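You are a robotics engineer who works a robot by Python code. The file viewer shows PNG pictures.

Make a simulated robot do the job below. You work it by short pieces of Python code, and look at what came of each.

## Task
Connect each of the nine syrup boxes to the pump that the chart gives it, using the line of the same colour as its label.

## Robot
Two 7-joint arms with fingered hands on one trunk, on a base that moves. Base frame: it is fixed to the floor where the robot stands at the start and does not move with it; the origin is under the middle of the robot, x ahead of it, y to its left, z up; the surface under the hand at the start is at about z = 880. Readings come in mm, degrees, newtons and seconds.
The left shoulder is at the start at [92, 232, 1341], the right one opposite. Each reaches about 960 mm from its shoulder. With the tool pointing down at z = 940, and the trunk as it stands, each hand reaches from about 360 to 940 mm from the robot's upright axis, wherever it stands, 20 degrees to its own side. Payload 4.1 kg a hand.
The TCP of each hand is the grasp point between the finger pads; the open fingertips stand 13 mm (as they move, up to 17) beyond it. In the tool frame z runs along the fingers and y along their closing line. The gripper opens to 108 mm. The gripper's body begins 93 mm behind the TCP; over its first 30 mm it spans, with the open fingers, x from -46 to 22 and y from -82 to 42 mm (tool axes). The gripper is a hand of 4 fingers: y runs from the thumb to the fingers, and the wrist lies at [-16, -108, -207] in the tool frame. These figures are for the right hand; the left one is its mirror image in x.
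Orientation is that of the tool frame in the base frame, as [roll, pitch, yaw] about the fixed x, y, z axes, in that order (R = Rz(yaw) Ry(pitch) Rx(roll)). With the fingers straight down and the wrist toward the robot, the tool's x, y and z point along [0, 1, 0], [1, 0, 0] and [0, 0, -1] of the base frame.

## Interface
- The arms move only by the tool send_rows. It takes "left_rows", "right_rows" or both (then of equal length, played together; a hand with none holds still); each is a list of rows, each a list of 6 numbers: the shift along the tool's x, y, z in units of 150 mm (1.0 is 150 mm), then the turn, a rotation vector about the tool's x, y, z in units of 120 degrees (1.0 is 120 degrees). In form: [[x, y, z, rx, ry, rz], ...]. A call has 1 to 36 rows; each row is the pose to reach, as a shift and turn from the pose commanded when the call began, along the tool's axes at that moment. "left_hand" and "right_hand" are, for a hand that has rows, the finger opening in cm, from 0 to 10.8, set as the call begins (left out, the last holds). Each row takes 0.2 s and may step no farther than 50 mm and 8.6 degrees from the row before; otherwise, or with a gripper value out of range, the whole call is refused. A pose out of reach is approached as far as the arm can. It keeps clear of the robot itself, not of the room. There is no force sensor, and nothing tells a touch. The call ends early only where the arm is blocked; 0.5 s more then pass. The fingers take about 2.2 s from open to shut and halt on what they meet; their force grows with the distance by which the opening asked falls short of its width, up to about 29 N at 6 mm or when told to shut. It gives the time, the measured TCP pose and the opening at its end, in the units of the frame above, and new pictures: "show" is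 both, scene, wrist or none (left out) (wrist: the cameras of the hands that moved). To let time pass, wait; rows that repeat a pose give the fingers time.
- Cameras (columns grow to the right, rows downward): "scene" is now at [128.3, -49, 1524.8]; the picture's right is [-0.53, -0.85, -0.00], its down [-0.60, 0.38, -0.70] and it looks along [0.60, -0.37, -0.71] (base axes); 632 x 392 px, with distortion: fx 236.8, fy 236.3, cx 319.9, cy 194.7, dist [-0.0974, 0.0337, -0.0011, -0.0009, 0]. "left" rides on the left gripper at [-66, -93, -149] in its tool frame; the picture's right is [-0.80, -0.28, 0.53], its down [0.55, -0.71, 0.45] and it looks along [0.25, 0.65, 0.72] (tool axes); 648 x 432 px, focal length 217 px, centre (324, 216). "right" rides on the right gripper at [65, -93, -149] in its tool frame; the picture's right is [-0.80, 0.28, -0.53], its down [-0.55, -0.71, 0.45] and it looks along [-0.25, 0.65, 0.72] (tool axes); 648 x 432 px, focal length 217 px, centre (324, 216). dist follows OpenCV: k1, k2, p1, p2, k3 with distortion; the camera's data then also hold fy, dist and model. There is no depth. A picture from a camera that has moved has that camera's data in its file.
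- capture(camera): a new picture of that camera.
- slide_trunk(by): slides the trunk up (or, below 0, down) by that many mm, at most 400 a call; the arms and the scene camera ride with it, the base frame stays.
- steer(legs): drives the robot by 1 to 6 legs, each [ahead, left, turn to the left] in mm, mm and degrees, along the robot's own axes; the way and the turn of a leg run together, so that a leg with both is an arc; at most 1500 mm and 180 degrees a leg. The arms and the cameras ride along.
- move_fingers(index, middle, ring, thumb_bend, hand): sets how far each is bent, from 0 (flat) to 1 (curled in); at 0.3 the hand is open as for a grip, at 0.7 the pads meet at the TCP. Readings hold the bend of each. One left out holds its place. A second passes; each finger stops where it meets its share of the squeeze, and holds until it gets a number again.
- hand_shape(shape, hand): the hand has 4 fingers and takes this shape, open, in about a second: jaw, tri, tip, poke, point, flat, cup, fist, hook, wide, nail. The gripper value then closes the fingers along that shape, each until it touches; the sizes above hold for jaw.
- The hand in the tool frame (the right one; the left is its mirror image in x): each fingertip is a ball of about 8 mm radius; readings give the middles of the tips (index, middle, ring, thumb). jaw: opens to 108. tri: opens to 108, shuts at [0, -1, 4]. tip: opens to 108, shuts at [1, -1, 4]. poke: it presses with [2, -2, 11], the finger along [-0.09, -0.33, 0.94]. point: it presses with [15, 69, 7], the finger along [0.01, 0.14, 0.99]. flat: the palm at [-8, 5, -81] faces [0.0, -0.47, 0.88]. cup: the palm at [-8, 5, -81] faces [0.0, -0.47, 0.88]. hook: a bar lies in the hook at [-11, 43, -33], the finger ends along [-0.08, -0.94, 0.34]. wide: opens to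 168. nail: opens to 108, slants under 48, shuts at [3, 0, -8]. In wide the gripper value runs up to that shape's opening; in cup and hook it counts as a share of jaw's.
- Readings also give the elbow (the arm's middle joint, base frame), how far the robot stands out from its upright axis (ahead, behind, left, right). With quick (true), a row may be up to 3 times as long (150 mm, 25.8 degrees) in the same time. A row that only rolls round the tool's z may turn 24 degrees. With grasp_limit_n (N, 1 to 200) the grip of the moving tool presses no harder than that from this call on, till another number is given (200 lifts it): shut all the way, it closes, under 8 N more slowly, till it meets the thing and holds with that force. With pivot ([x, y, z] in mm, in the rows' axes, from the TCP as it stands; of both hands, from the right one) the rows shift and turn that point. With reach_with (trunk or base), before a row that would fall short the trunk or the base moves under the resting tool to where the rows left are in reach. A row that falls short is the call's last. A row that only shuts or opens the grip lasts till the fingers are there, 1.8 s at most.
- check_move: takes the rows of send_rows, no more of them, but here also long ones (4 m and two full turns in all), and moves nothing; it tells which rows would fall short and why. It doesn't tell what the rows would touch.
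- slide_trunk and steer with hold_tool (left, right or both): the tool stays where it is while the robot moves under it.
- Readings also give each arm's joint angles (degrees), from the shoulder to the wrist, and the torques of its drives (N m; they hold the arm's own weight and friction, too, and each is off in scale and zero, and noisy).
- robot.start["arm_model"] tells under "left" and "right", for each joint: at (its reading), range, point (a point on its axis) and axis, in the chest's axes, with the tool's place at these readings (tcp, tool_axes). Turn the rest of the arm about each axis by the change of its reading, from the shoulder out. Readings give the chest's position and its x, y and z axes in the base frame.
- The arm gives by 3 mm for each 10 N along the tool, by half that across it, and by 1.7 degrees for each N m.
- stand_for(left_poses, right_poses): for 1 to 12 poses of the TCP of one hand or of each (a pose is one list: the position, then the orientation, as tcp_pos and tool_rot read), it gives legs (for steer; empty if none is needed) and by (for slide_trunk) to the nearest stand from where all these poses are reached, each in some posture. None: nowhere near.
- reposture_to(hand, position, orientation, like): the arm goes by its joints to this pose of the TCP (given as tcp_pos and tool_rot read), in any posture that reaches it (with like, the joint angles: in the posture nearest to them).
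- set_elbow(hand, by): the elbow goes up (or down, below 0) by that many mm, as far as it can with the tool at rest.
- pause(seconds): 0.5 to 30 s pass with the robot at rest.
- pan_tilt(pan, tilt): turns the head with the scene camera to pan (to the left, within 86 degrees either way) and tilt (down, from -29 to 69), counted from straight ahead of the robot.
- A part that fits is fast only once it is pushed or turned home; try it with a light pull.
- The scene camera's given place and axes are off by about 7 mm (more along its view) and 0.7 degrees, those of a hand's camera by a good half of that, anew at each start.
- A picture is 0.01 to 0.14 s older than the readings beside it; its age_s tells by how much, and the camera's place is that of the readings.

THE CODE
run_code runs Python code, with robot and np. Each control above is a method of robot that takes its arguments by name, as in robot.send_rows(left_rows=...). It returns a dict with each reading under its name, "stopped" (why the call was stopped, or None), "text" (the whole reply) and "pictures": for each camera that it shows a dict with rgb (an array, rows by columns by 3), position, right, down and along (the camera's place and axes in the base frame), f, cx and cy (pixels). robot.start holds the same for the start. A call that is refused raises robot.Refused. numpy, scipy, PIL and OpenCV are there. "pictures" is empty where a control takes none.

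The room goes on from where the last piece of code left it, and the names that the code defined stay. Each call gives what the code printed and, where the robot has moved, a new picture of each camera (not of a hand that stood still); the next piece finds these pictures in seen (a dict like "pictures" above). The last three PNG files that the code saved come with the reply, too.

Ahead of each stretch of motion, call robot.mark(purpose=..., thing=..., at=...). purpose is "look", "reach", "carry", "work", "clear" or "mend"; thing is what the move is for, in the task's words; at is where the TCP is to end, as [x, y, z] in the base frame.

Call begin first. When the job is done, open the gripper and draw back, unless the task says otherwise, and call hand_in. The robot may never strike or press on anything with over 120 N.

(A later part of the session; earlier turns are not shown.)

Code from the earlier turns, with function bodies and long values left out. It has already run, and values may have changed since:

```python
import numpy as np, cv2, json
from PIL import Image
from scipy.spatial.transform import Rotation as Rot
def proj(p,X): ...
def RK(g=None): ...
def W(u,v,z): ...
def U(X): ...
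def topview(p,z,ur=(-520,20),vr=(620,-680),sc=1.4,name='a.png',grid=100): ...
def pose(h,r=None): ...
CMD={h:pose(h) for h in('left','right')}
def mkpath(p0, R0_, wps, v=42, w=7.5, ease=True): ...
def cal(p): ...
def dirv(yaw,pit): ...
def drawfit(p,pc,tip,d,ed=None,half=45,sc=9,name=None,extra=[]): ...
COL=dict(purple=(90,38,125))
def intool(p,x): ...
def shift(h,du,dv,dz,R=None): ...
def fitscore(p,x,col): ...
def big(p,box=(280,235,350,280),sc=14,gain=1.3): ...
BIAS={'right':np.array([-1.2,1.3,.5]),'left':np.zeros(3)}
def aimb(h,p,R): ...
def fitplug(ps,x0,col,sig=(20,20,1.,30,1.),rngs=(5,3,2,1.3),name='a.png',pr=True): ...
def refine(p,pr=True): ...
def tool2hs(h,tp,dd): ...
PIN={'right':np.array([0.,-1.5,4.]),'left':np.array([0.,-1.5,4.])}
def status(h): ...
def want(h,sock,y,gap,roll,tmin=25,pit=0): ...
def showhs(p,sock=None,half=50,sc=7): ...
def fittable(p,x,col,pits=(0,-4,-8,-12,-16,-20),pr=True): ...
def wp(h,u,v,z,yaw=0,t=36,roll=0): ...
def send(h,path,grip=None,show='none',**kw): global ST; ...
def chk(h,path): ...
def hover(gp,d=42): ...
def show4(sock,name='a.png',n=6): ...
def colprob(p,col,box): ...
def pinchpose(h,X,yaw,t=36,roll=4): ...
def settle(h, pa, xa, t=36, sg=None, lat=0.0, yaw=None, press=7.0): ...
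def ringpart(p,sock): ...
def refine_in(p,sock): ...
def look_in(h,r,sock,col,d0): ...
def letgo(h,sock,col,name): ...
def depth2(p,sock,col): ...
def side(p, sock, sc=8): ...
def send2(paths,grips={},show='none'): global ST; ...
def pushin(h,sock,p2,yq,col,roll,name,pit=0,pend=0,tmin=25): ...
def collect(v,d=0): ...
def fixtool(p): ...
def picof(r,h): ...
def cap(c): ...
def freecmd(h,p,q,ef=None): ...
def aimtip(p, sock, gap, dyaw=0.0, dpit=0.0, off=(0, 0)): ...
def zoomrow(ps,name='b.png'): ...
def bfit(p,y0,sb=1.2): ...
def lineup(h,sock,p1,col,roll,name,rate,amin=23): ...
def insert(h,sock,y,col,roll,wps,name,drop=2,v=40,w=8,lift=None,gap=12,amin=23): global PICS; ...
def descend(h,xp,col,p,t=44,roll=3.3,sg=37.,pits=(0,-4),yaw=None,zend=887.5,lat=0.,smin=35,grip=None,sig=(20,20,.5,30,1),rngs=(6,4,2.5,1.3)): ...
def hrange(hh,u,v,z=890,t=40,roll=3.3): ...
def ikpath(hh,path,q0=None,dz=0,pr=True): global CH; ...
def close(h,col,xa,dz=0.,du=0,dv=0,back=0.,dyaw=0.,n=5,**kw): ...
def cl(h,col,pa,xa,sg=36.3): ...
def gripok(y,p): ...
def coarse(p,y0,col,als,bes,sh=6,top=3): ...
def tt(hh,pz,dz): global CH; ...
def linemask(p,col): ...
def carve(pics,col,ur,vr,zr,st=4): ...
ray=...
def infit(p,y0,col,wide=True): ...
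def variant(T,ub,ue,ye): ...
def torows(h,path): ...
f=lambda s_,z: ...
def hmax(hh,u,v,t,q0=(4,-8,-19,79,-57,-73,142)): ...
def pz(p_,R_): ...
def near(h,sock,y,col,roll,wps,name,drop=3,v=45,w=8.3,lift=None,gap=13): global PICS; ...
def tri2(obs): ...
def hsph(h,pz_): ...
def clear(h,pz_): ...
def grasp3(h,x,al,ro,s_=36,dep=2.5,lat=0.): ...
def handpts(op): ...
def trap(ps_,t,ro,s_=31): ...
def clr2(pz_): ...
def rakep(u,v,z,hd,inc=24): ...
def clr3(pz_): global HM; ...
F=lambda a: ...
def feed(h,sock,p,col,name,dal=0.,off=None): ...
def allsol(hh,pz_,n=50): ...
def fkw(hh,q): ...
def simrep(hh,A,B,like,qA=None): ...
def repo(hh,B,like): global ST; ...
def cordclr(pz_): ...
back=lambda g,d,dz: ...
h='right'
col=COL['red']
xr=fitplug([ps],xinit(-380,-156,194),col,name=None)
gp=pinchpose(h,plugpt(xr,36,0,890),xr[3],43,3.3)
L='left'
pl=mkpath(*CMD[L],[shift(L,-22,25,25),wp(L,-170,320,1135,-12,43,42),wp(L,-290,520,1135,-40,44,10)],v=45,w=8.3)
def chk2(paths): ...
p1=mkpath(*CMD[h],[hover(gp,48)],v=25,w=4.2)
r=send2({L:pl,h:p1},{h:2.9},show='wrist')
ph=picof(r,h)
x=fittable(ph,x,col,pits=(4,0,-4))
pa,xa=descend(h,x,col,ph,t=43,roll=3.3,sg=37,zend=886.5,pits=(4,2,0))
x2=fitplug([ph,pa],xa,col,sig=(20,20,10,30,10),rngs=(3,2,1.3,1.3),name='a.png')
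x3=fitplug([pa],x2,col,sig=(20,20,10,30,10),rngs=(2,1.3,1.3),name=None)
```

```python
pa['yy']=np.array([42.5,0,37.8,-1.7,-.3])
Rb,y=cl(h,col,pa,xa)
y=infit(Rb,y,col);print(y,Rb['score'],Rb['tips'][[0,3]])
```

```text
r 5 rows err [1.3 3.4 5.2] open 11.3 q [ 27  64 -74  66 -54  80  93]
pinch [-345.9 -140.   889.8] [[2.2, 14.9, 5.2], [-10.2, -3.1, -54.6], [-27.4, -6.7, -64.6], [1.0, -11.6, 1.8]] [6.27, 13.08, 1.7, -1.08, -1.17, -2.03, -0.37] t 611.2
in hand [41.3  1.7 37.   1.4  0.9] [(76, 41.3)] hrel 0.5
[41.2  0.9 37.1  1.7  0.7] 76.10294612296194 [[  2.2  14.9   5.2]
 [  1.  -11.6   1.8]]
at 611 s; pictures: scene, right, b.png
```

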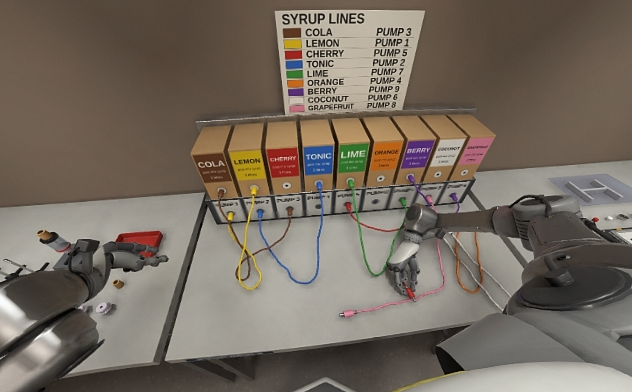

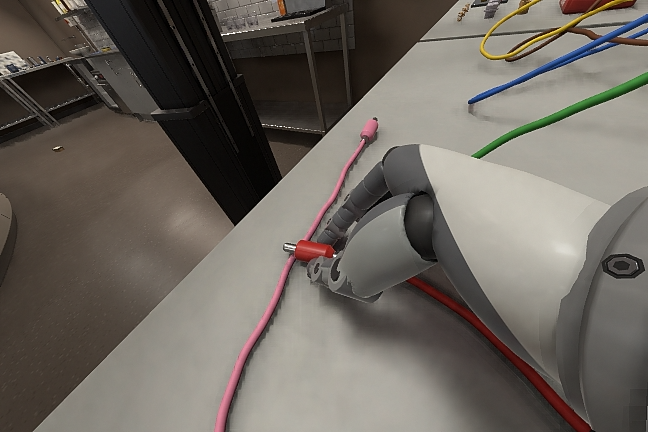

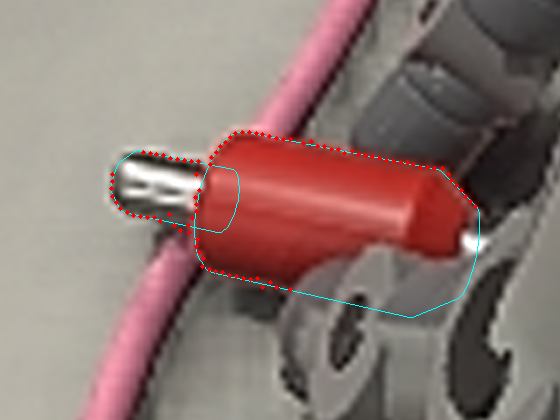

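```python
robot.mark(purpose='reach',thing='red line, free plug',at=list(map(float,CMD[h][0])))
c0=CMD[h];ax=dirv(xa[3],0);R2=Rot.from_rotvec(ax*np.radians(-2.0)).as_matrix()@c0[1]
c1=(c0[0]+c0[1]@PIN[h]-R2@PIN[h],R2)
print('thumb dz',((c1[0]+c1[1]@[0,-20,3])-(c0[0]+c0[1]@[0,-20,3]))[2])
r=send(h,[c1]*3,grip=2.5,show='wrist');status(h)
pa=picof(r,h);refine(pa,False);xa=fittable(pa,xa,col,pits=(2,0));pa['yy']=tool2hs(h,*intool(pa,xa));print(xa,pa['yy'])
Rb,y=close(h,col,xa,dz=1.)
y=infit(Rb,y,col);print(y,Rb['score'],Rb['tips'][[0,3]])
```

```text
thumb dz -0.6440864308740402
r 3 rows err [1.5 1.6 3.9] open 27.6 q [ 27  64 -73  65 -54  81  91]
pinch [-345.6 -141.9  888.5] [[2.1, 20.0, 3.1], [-9.7, -3.8, -53.8], [-27.2, -8.2, -61.7], [0.0, -14.3, 0.5]] [7.34, 11.84, 1.69, 0.65, -0.11, -1.51, -0.32] t 612.3
[(2, 11), (0, 11)]
[-378.  -147.8  889.7  193.9    0. ] [43.   0.3 35.5 -2.5  2. ]
r 5 rows err [-0.3 -1.   2. ] open 20.6 q [ 27  64 -73  66 -54  81  91]
pinch [-347.4 -144.5  887.6] [[1.6, 15.2, 2.8], [-8.3, -3.6, -63.3], [-28.0, -3.6, -71.1], [1.0, -11.3, 0.8]] [7.66, 11.48, 2.43, 1.3, 0.54, 0.04, -0.07] t 614.0
in hand [42.1  1.8 35.9  0.6  2.5] [(70, 42.1)] hrel 0.8
[41.2  0.3 36.1  1.1  2.3] 71.88349817156943 [[  1.6  15.2   2.8]
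 [  1.  -11.3   0.8]]
at 614 s; pictures: scene, right, b.png
```

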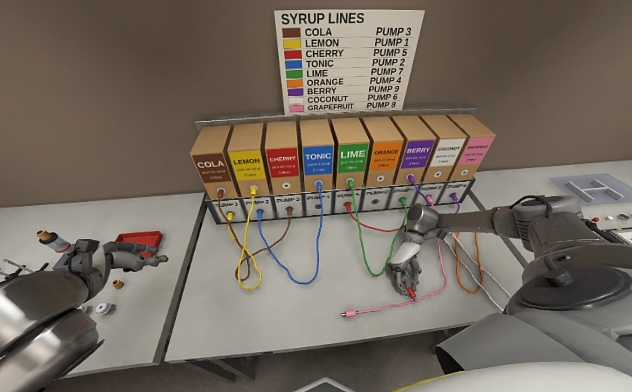

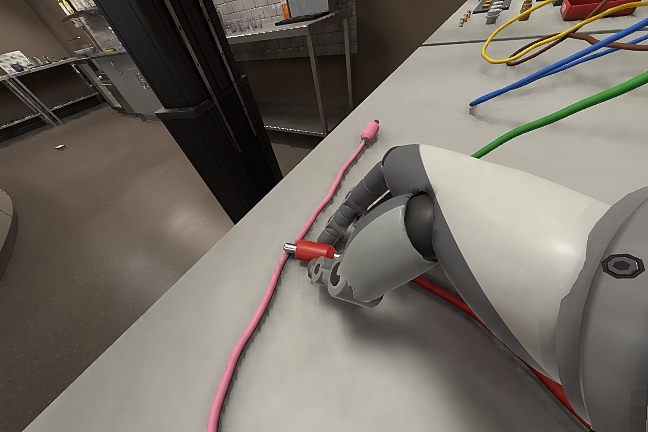

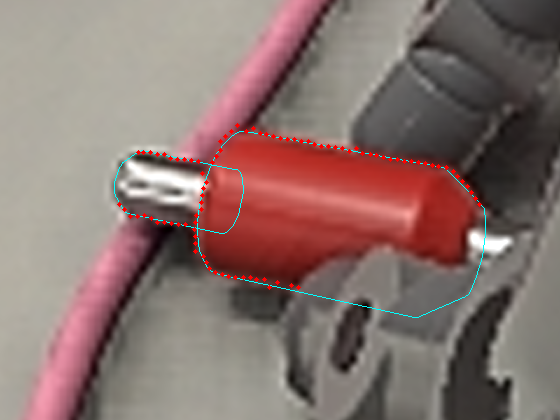

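```python
sock=('B',3);roll=60;name='red line into CHERRY box'
w1=[shift(h,-2,0,16),wp(h,-385,-120,930,178,42,5),wp(h,-425,-10,935,140,42,8),wp(h,-420,170,940,100,42,12)]
w2=[wp(h,-350,240,990,60,41,32),wp(h,-215,235,1045,20,41,54)]
pa1=mkpath(*CMD[h],w1,v=45,w=8.3);pre=aimb(h,*want(h,sock,y-[3,0,0,0,0],12,roll));pa2=mkpath(*pa1[-1],w2+[pre],v=45,w=8.3)
print(len(pa1),len(pa2));chk(h,pa1+pa2);o=ikpath(h,pa1+pa2);print([a[2] for a in o[::2]])
```

```text
14 17
31 every row is in reach
max err 0 bad rows [] min margin 10 last [23, -13, 0, 101, -10, -89, 140]
[[31, 67, -81, 68, -49, 78, 90], [24, 76, -77, 84, -45, 64, 101], [20, 79, -77, 95, -37, 48, 108], [19, 82, -84, 107, -25, 27, 108], [13, 80, -83, 124, 10, 0, 81], [-9, 64, -57, 131, 12, -24, 80], [-14, 45, -51, 132, 2, -43, 85], [-15, 39, -50, 132, 0, -49, 87], [-16, 27, -47, 133, -3, -63, 92], [-14, 15, -44, 133, -7, -76, 100], [-11, 6, -39, 131, -9, -86, 108], [-8, 0, -34, 130, -9, -90, 117], [-3, -6, -26, 127, -8, -94, 127], [5, -10, -17, 120, -9, -95, 135], [17, -12, -6, 108, -9, -92, 139], [23, -13, 0, 101, -10, -89, 140]]
at 614 s; pictures: scene
```

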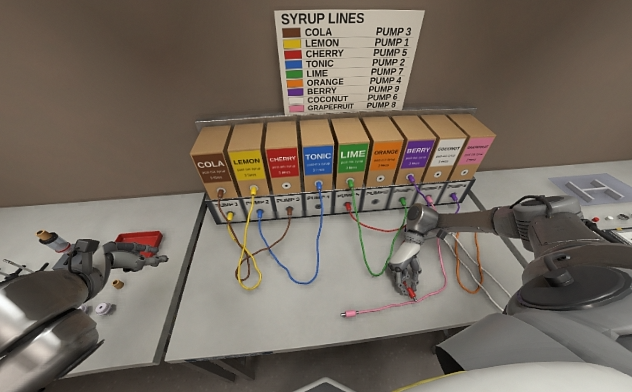

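```python
robot.mark(purpose='carry',thing=name,at=list(map(float,pre[0])))
r=send(h,pa1,show='both');p1=picof(r,h);refine(p1);y2=infit(p1,y,col);print(y2,p1['score'],p1['tips'][[0,3]])
ps=r['pictures']['scene'];ps['cam']='scene';topview(ps,886,name='b.png');Image.fromarray(showhs(p1,half=40,sc=7)).save('a.png')
```

```text
r 14 rows err [ 3.  -0.8  0.3] open 18.6 q [ 23  59 -95 128 -30 -45 145]
sockets P4 v [-0.4, -0.4, -0.08, 0.06, -0.05, -0.08]
[42.6  0.7 36.1 -0.7  0.8] 81.387242719696 [[  2.2  14.3   2.5]
 [  0.1 -13.4   1.2]]
at 618 s; pictures: scene, right, b.png, a.png
```

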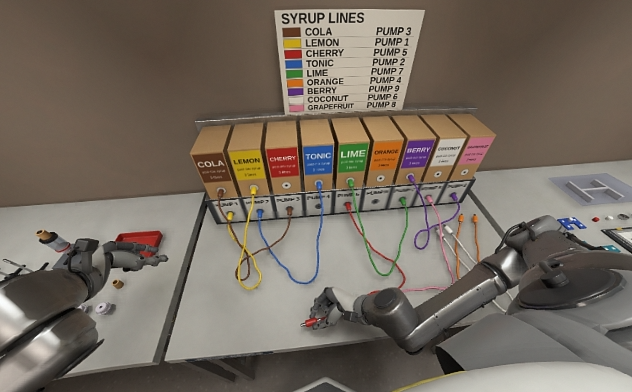

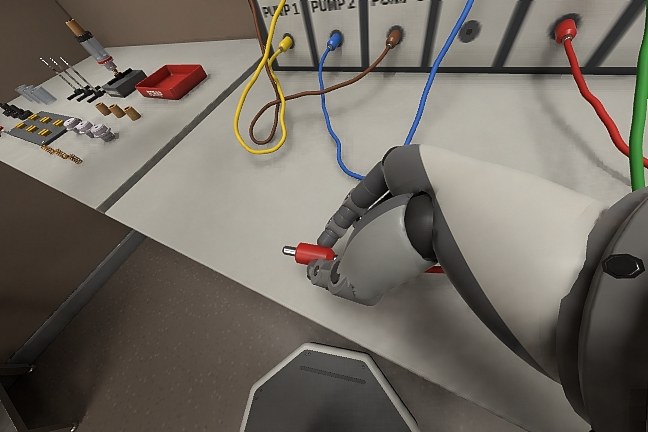

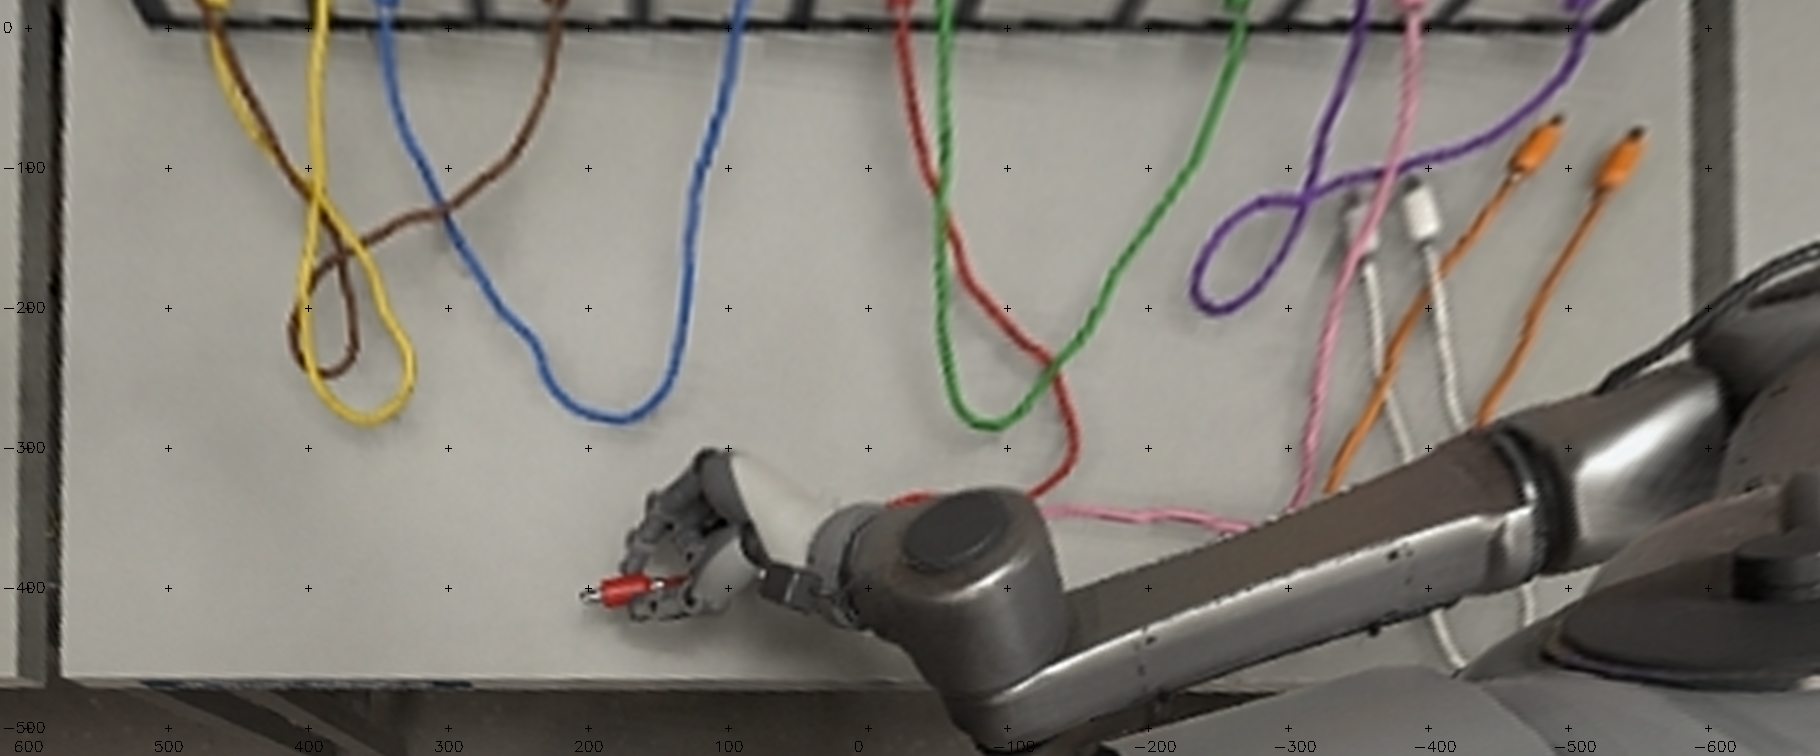

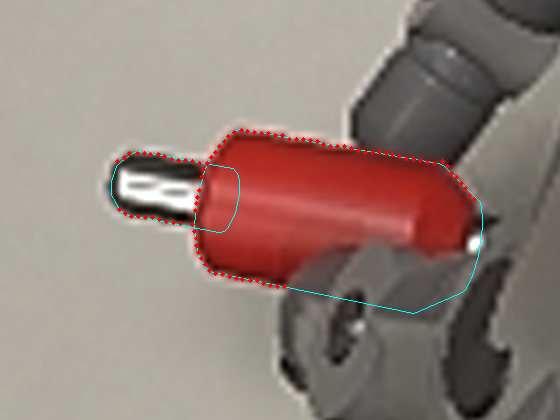

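```python
y=y2.copy()
for w2 in ([wp(h,-390,285,970,76,42,22),wp(h,-275,290,1030,40,42,44),wp(h,-145,235,1057,10,41,58)],[wp(h,-370,260,980,70,42,24),wp(h,-240,250,1040,28,41,50)]):
  for ro in (60,):
    pre=aimb(h,*want(h,sock,y-[3,0,0,0,0],12,ro));pa2=mkpath(*CMD[h],w2+[pre],v=45,w=8.3)
    chk(h,pa2);o=ikpath(h,pa2)
```

```text
17 every row is in reach
max err 0 bad rows [] min margin 9 last [22, -14, 0, 101, -11, -88, 141]
16 every row is in reach
max err 0 bad rows [] min margin 9 last [22, -14, 0, 101, -11, -88, 141]
at 618 s; pictures: scene
```

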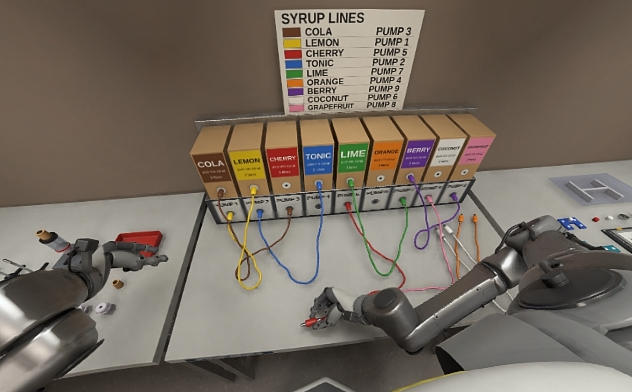

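```python
w2=[wp(h,-390,285,970,76,42,22),wp(h,-275,290,1030,40,42,44),wp(h,-145,235,1057,10,41,58)]
BIAS['right']=np.array([.5,-.3,.5])
ok=insert(h,sock,y,col,roll,w2,name,v=45,w=8.3,drop=3,gap=12);print(ok);show4(sock)
```

```text
r 17 rows err [0.7 0.1 0.2] open 4.6 q [ 21   6 -20 105   3 -88 164]
sockets P4 B3 v [-0.05, 0.56, 0.38, -0.06, -0.02, -0.05]
t 621.9 y [32.1 -3.4 38.5 -0.9  0.9] score [(0, 50.8), (0, 50.5), (9, 32.1)] tip off [-10.1  -1.1   4.7] [-4.5  7.8]
   tips [[0.8, 11.7, 4.8], [0.8, -8.3, 3.1]] rate -2.2
False
at 622 s; pictures: scene, right, a.png
```

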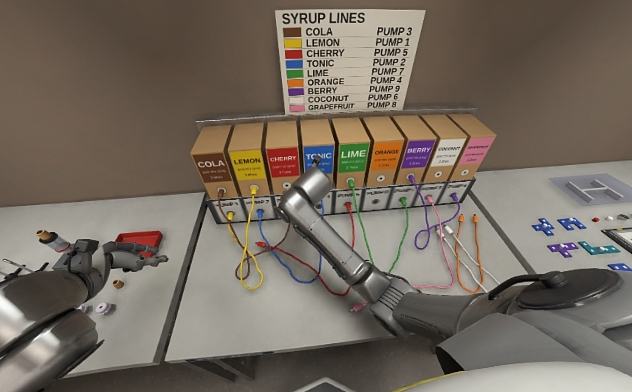

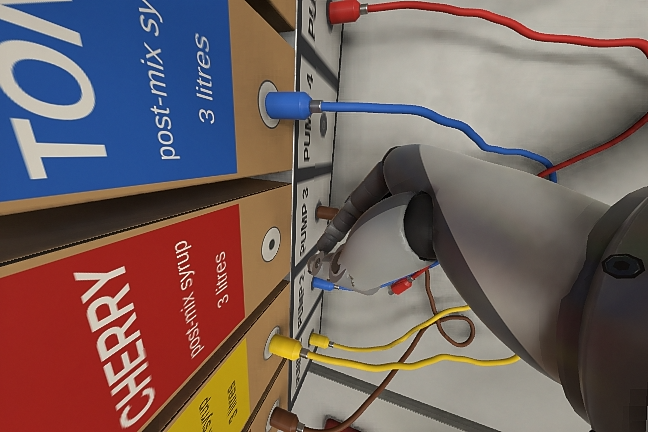

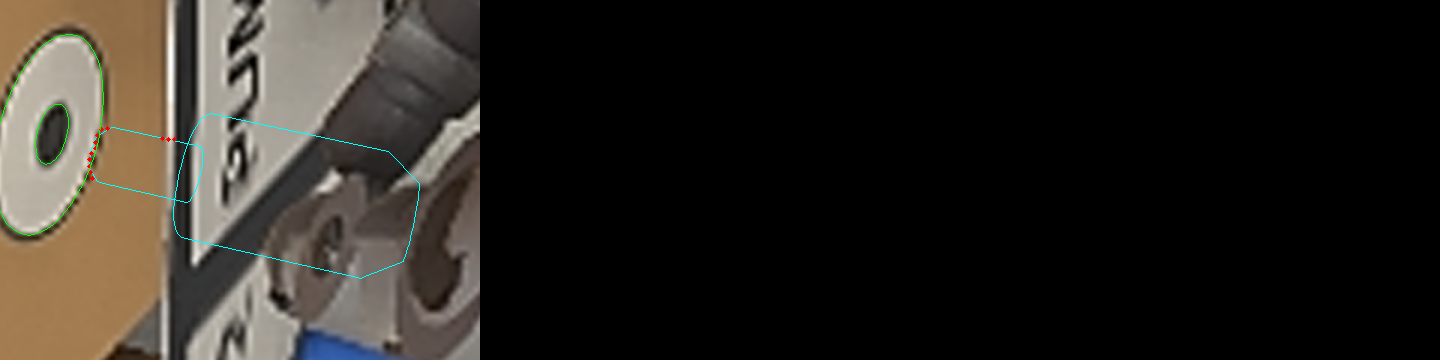

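```python
pq=cap('right');p=cap('left');ps=cap('scene');refine(pq);refine(p);refine(ps)
Image.fromarray(big(p,(330,200,648,432),4,1.1)).save('a.png');Image.fromarray(big(pq,(290,130,600,400),4,1.1)).save('b.png');topview(ps,886,name='c.png')
```

```text
sockets P4 B3 v [-0.06, 0.56, 0.42, -0.07, -0.02, -0.04]
sockets P4 B3 v [0.27, 0.12, -0.3, -0.05, 0.11, -0.01]
sockets P4 P6 B3 B6 B8 B9 v [-0.0, -0.04, -0.04, 0.01, -0.01, 0.02]
at 622 s; pictures: a.png, b.png, c.png
```

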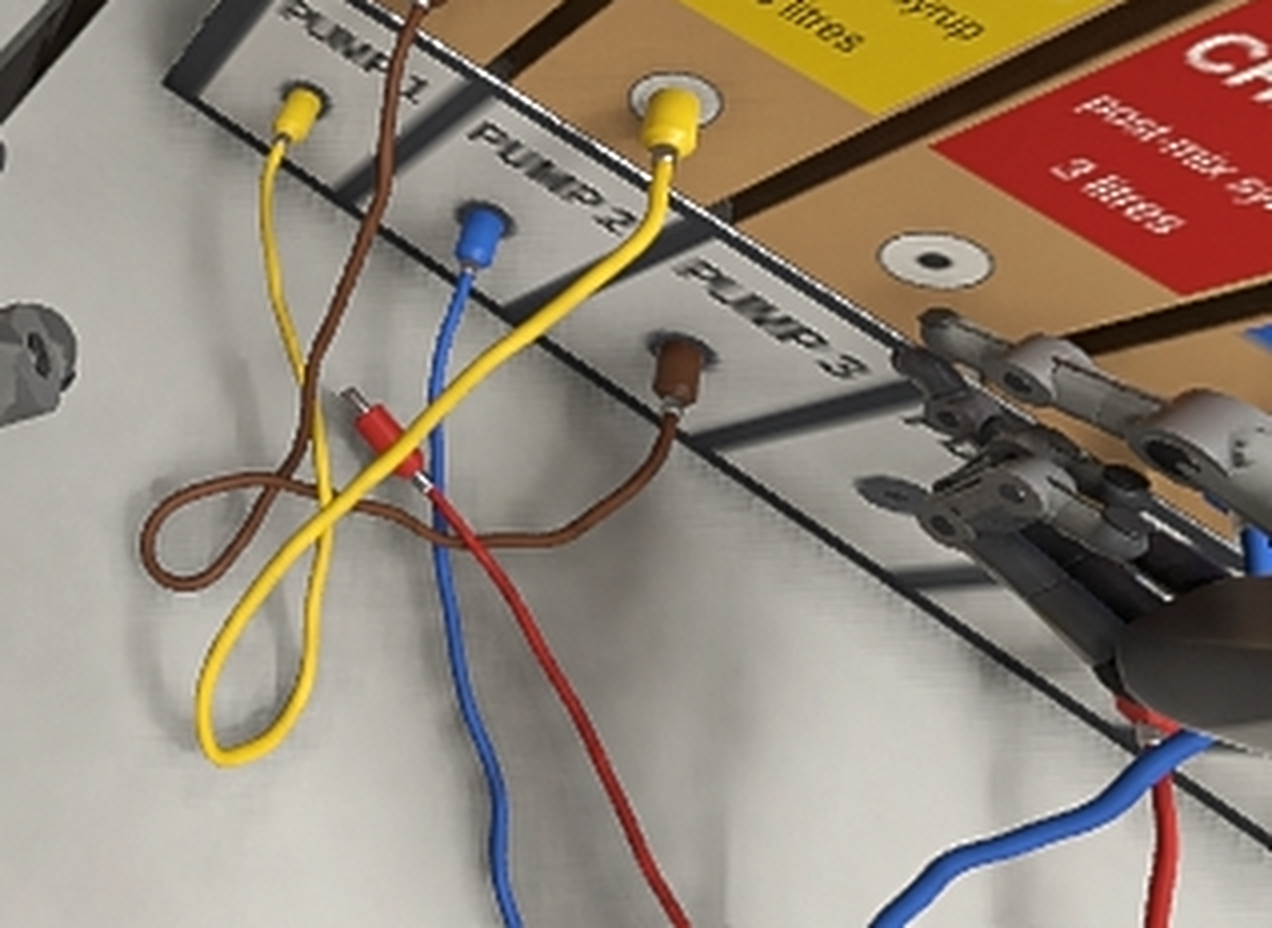

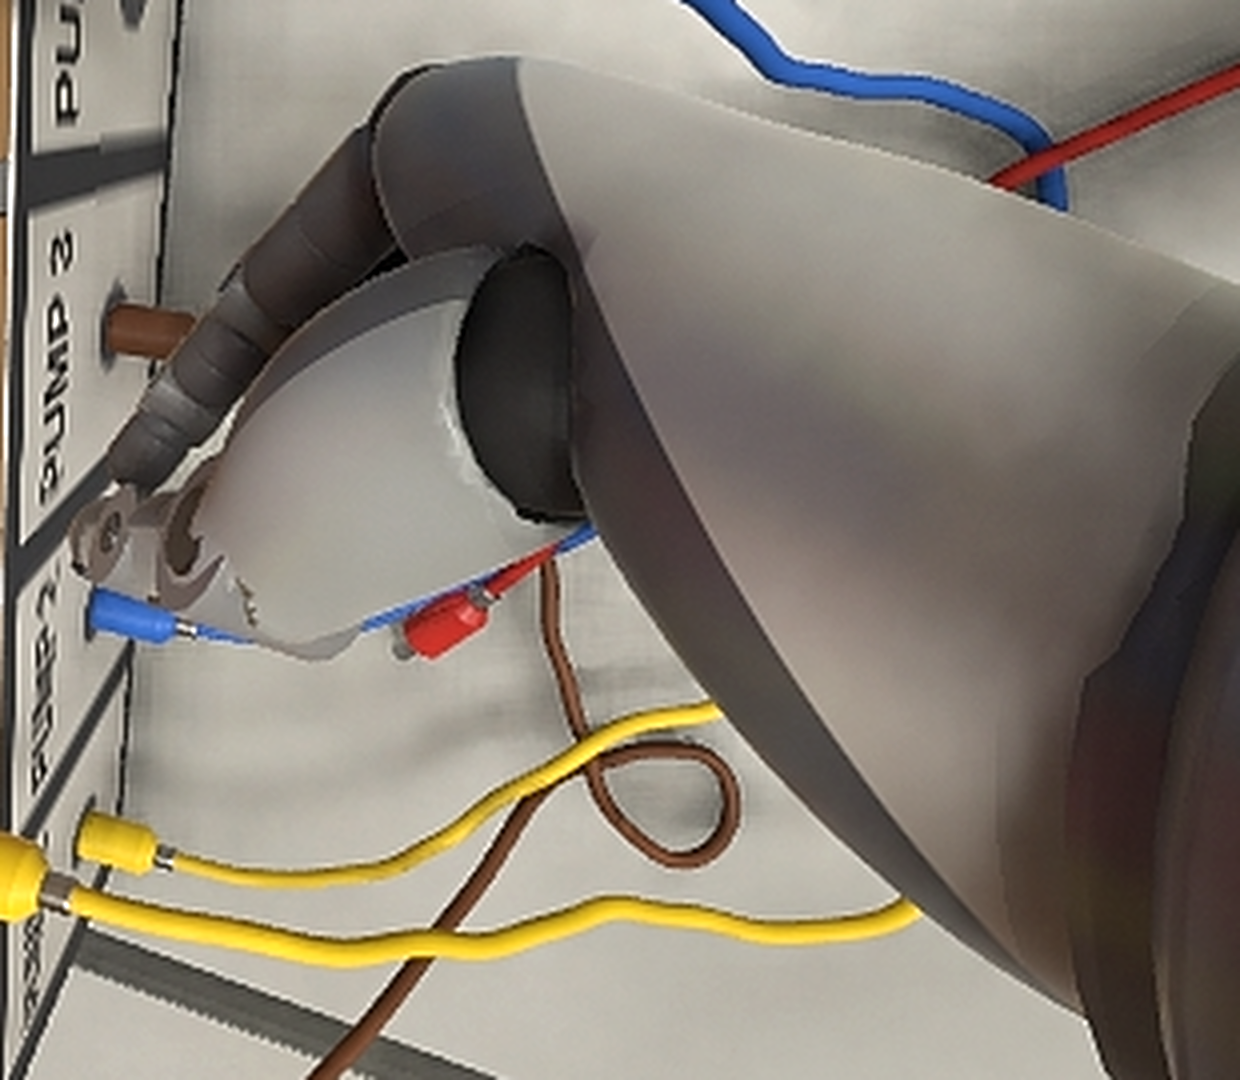

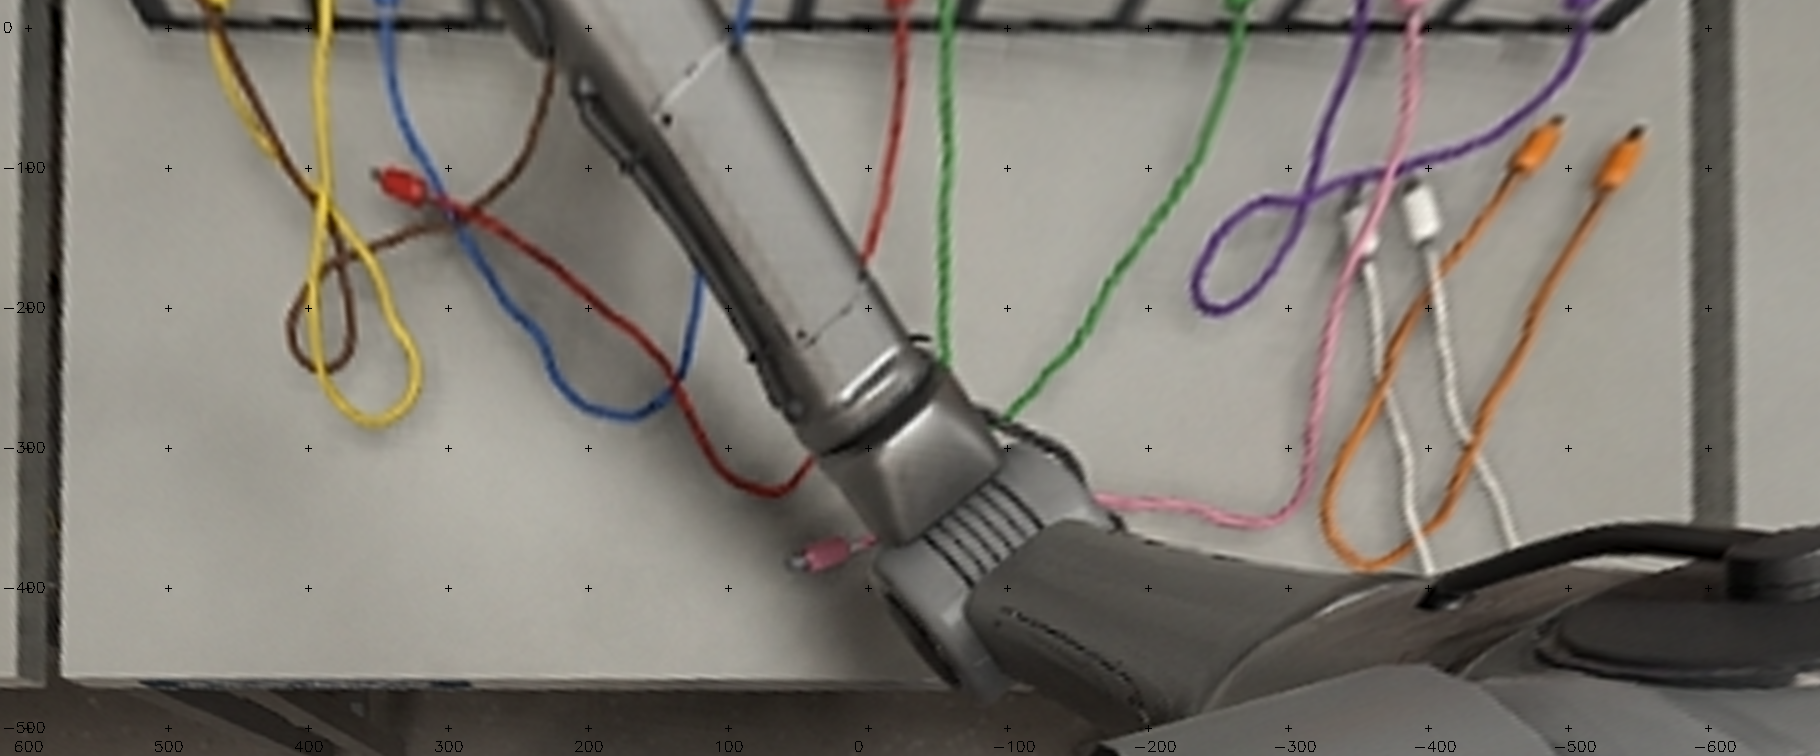

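```python
cvt=lambda xy,box,sc:(np.array(xy)+.5)/sc-.5+np.array(box[:2])
A=lambda xy:cvt(xy,(330,200),4);B=lambda xy:cvt(xy,(290,130),4)
tip=tri2([(p,A((345,392))),(pq,B((395,655)))]);rear=tri2([(p,A((430,490))),(pq,B((495,590)))]);print(U(tip),U(rear))
dv_=U(tip)-U(rear);x0=np.r_[U(tip),np.degrees(np.arctan2(dv_[1],dv_[0])),np.degrees(np.arcsin(dv_[2]/np.linalg.norm(dv_)))]
xr=fitplug([p,pq,ps],x0,col,sig=(10,10,10,20,20),rngs=(3,2,1.3,1.3),name='a.png')
LN={}
for c_ in('red','blue','brown','yellow'):
    g_=carve([p,ps],COL[c_],(-340,-40),(0,470),(882,1075),st=3);LN[c_]=g_;print(c_,len(g_))
import matplotlib
```

```text
[-113.7  353.5  898.2] [-141.1  307.8  913.6]
plug [-113.3  353.   897.9   58.8  -15.7] med 0.08 n 128
red 867
blue 170
brown 4554
yellow 850
Traceback (most recent call last):
  File "code279", line 10, in <module>
    import matplotlib
ModuleNotFoundError: No module named 'matplotlib'
at 622 s; pictures: a.png
```

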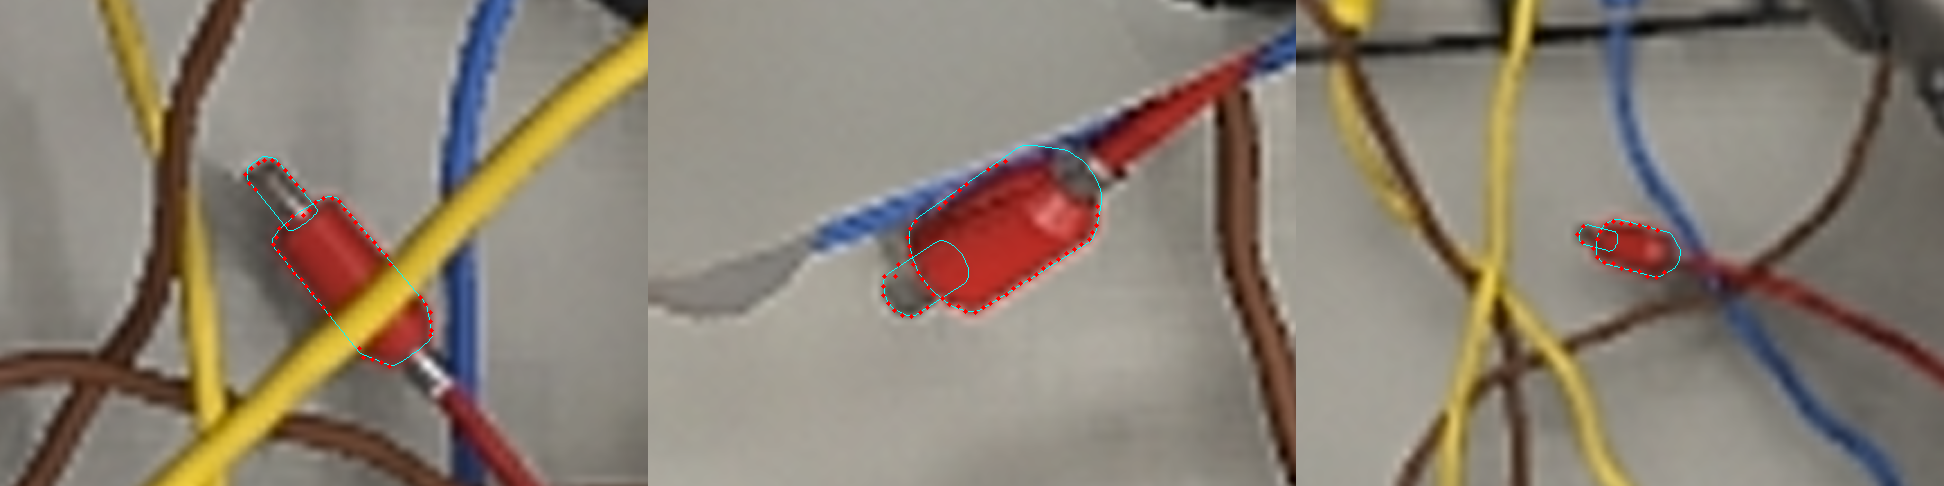

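```python
def trace(p,pts,qs,col,zr=(883,1075)):
    out=[];Ms=[cv2.GaussianBlur(colprob(q,col,(0,0,q['rgb'].shape[1],q['rgb'].shape[0])).astype(np.float32),(0,0),.7) for q in qs]
    for uv in pts:
        o,d=ray(cal(p),*uv);zs=np.arange(*zr,.5);X=o+np.outer((zs-o[2])/d[2],d);s_=np.zeros(len(zs))
        for q,M in zip(qs,Ms):
            w=proj(cal(q),X).astype(np.float32);s_+=cv2.remap(M,w[:,:1].copy(),w[:,1:].copy(),cv2.INTER_LINEAR)[:,0]
        s_=cv2.GaussianBlur(s_[:,None].astype(np.float32),(1,0),0,sigmaY=3)[:,0]
        pk=[i for i in range(1,len(zs)-1) if s_[i]>=s_[i-1] and s_[i]>s_[i+1] and s_[i]>.2];pk.sort(key=lambda i:-s_[i])
        print([(U(X[i]).round().astype(int).tolist(),round(float(s_[i]),1)) for i in pk[:3]])
        if pk: out.append(U(X[pk[0]]))
    return np.array(out)
print('blue');BL=trace(p,[A(a) for a in[(462,290),(446,335),(436,385),(437,460),(439,520),(446,600),(464,700),(498,800),(508,900)]],[ps,pq],COL['blue'],(883,960))
print('brown');BR=trace(p,[A(a) for a in[(665,440),(620,490),(560,535),(500,541),(415,522),(370,505),(270,483)]],[ps,pq],COL['brown'],(883,960))
print('red');RD=trace(p,[A(a) for a in[(450,515),(500,580),(560,680),(620,800),(675,910)]],[ps,pq],COL['red'],(883,960))
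print('yel');YL=trace(p,[A(a) for a in[(650,215),(560,310),(450,400),(370,470),(290,550),(220,650)]],[ps,pq],COL['yellow'],(900,1075))
print(hrange('right',-131,323,908,t=50),hrange('left',-131,323,908,t=50))
```

```text
blue
[([-51, 335, 940], 0.6)]
[([-76, 333, 934], 0.3)]
[([-99, 326, 926], 0.5)]
[([-126, 309, 914], 0.2)]
[]
[([-174, 280, 900], 0.3)]
[([-204, 259, 894], 0.3)]
[([-229, 236, 893], 0.3)]
[([-257, 223, 892], 0.4)]
brown
[([-54, 224, 938], 0.3)]
[]
[([-146, 274, 954], 0.8), ([-123, 251, 921], 0.2)]
[([-152, 283, 932], 0.9), ([-143, 274, 917], 0.2)]
[([-159, 309, 912], 0.8), ([-182, 331, 954], 0.7), ([-152, 303, 900], 0.6)]
[([-165, 329, 910], 1.0), ([-182, 344, 941], 0.8)]
[([-197, 380, 930], 1.4), ([-188, 374, 912], 1.2), ([-181, 369, 898], 0.7)]
red
[([-147, 297, 916], 0.8), ([-167, 316, 949], 0.6), ([-133, 284, 892], 0.4)]
[([-162, 273, 922], 0.4)]
[([-182, 240, 921], 0.3)]
[([-206, 206, 917], 0.3)]
[([-227, 180, 916], 0.3)]
yel
[([-68, 335, 1057], 1.1), ([-53, 326, 1046], 0.9), ([113, 230, 913], 0.3)]
[([-116, 346, 1035], 1.3), ([-105, 338, 1024], 0.5)]
[([-158, 358, 1003], 1.1), ([-140, 345, 980], 0.7), ([-146, 349, 987], 0.4)]
[([-189, 365, 978], 1.6), ([-169, 349, 943], 0.8)]
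[([-229, 375, 961], 1.3), ([-203, 352, 903], 0.9), ([-219, 366, 938], 0.4)]
[([-268, 377, 940], 1.5)]
[10, 150] [-120, 10]
at 622 s; pictures: none, as the robot has not moved
```

```python
C=np.array([-170,260,921.5]);gc=wp(h,*C,58,43,0)
path=mkpath(*CMD[h],[wp(h,-125,228,1050,12,42,45),wp(h,-185,228,1000,42,43,14),hover(gc,42)],v=40,w=8.3)
if chk(h,path):
    robot.mark(purpose='mend',thing='red line, dropped end',at=list(map(float,gc[0])))
    r=send(h,path,grip=2.2,show='both');ph=picof(r,h);refine(ph);status(h)
    p=cap('left');refine(p)
    Image.fromarray(big(ph,(200,150,440,330),5,1.1)).save('a.png');Image.fromarray(big(p,(330,230,600,432),5,1.1)).save('b.png')
```

```text
12 every row is in reach
r 12 rows err [-0.9 -2.8  2.3] open 20.2 q [ 13  27 -59 106 -28 -73 135]
sockets P4 P6 B3 v [0.18, -0.73, 0.17, 0.06, -0.06, 0.01]
pinch [-186.1  232.9  954.5] [[-1.1, 18.0, 4.5], [-9.1, -3.6, -50.6], [-26.8, -7.0, -60.2], [-1.2, -20.3, 2.3]] [7.56, 2.05, 3.06, 7.85, -0.99, 0.11, 0.05] t 625.4
sockets P4 B3 v [0.3, 0.16, -0.32, -0.02, 0.09, 0.01]
at 625 s; pictures: scene, right, a.png, b.png
```

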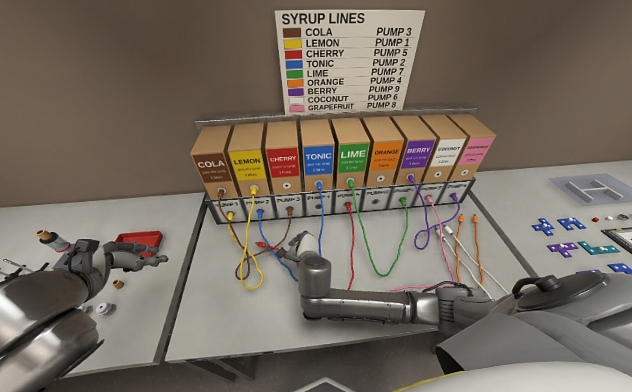

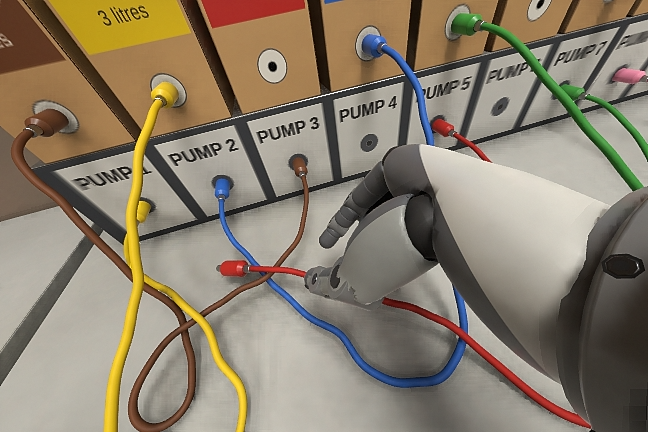

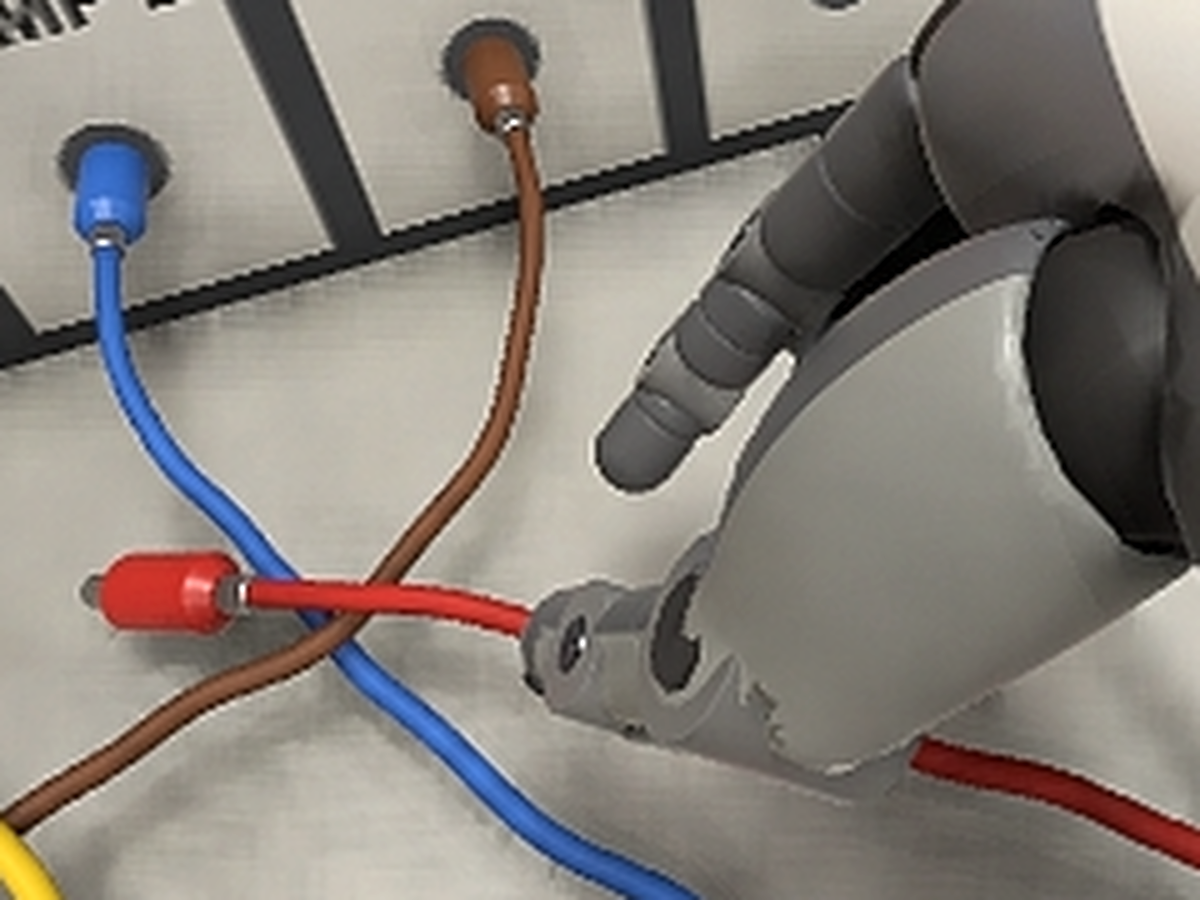

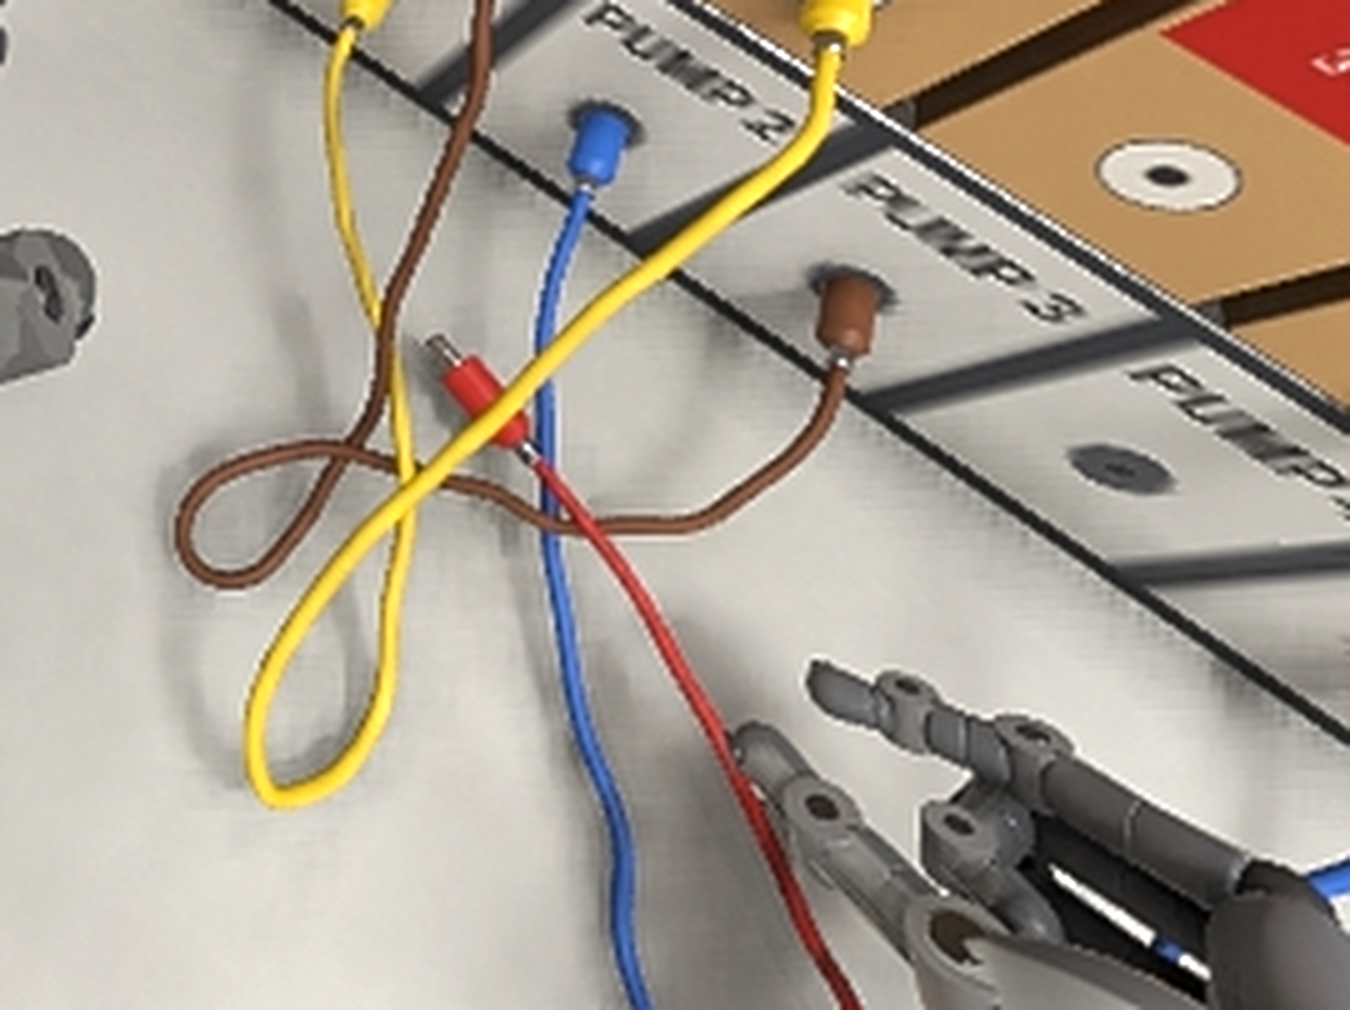

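```python
A2=lambda xy:cvt(xy,(200,150),5)
RD=trace(ph,[A2(a) for a in[(270,594),(350,595),(420,601),(470,609),(515,621),(950,760),(1050,782),(1150,826)]],[p],COL['red'],(900,945))
print('brown');BR=trace(ph,[A2(a) for a in[(510,400),(470,480),(430,530),(395,570),(330,640)]],[p],COL['brown'],(895,945))
print('blue');BL=trace(ph,[A2(a) for a in[(370,680),(450,748),(520,820),(600,868),(680,897)]]+[(400,383),(445,375),(460,340),(460,305)],[p],COL['blue'],(884,965))
```

```text
[([-145, 304, 917], 0.5), ([-162, 296, 939], 0.5)]
[([-153, 286, 920], 0.7), ([-148, 288, 913], 0.7)]
[([-157, 273, 916], 0.5), ([-160, 273, 920], 0.5)]
[([-164, 263, 918], 0.5)]
[([-171, 255, 919], 0.6)]
[([-219, 187, 910], 0.8)]
[([-228, 174, 912], 0.8)]
[]
brown
[([-114, 245, 920], 0.6)]
[([-131, 258, 916], 0.6)]
[([-138, 269, 913], 0.6)]
[([-145, 278, 912], 0.9)]
[([-156, 294, 911], 0.4)]
blue
[([-163, 288, 904], 0.7)]
[([-181, 275, 899], 0.8)]
[([-199, 265, 897], 0.8)]
[([-211, 252, 894], 0.9)]
[([-219, 240, 890], 0.7)]
[]
[]
[]
[]
at 625 s; pictures: none, as the robot has not moved
```

```python
ef=((pose(h)[0]-CMD[h][0])@RK()[1]);print(ef)
fc=lambda u,v,z,yaw:freecmd(h,ph,wp(h,u,v,z,yaw,43,0),ef=ef*.7)
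g1=fc(-168,258,917,55)
r=send(h,mkpath(*CMD[h],[fc(-175,248,930,55),g1],v=16,ease=False));status(h)
r=send(h,[g1]*5,grip=0,show='wrist');status(h);pa=picof(r,h)
Image.fromarray(big(pa,(230,190,400,320),7,1.1)).save('a.png')
```

```text
[-0.9 -2.8  2.3]
r 3 rows err [-1.5 -0.5  1.9] open 20.2 q [ 15  22 -60  96 -31 -70 140]
pinch [-171.1  259.4  918.3] [[-1.1, 18.0, 4.5], [-9.1, -3.6, -50.6], [-26.8, -7.0, -60.2], [-1.2, -20.3, 2.3]] [8.04, 1.61, 2.85, 8.17, -0.96, -0.04, 0.09] t 626.6
r 5 rows err [ 0.1 -0.5  1. ] open 0.0 q [ 15  21 -60  96 -31 -70 140]
pinch [-169.4  259.4  917.4] [[0.2, 7.4, 4.9], [-9.0, -3.4, -59.0], [-27.4, -7.1, -67.0], [1.3, -10.2, 5.4]] [8.13, 1.16, 2.5, 8.47, -0.95, 0.09, 0.11] t 628.7
at 629 s; pictures: scene, right, a.png
```

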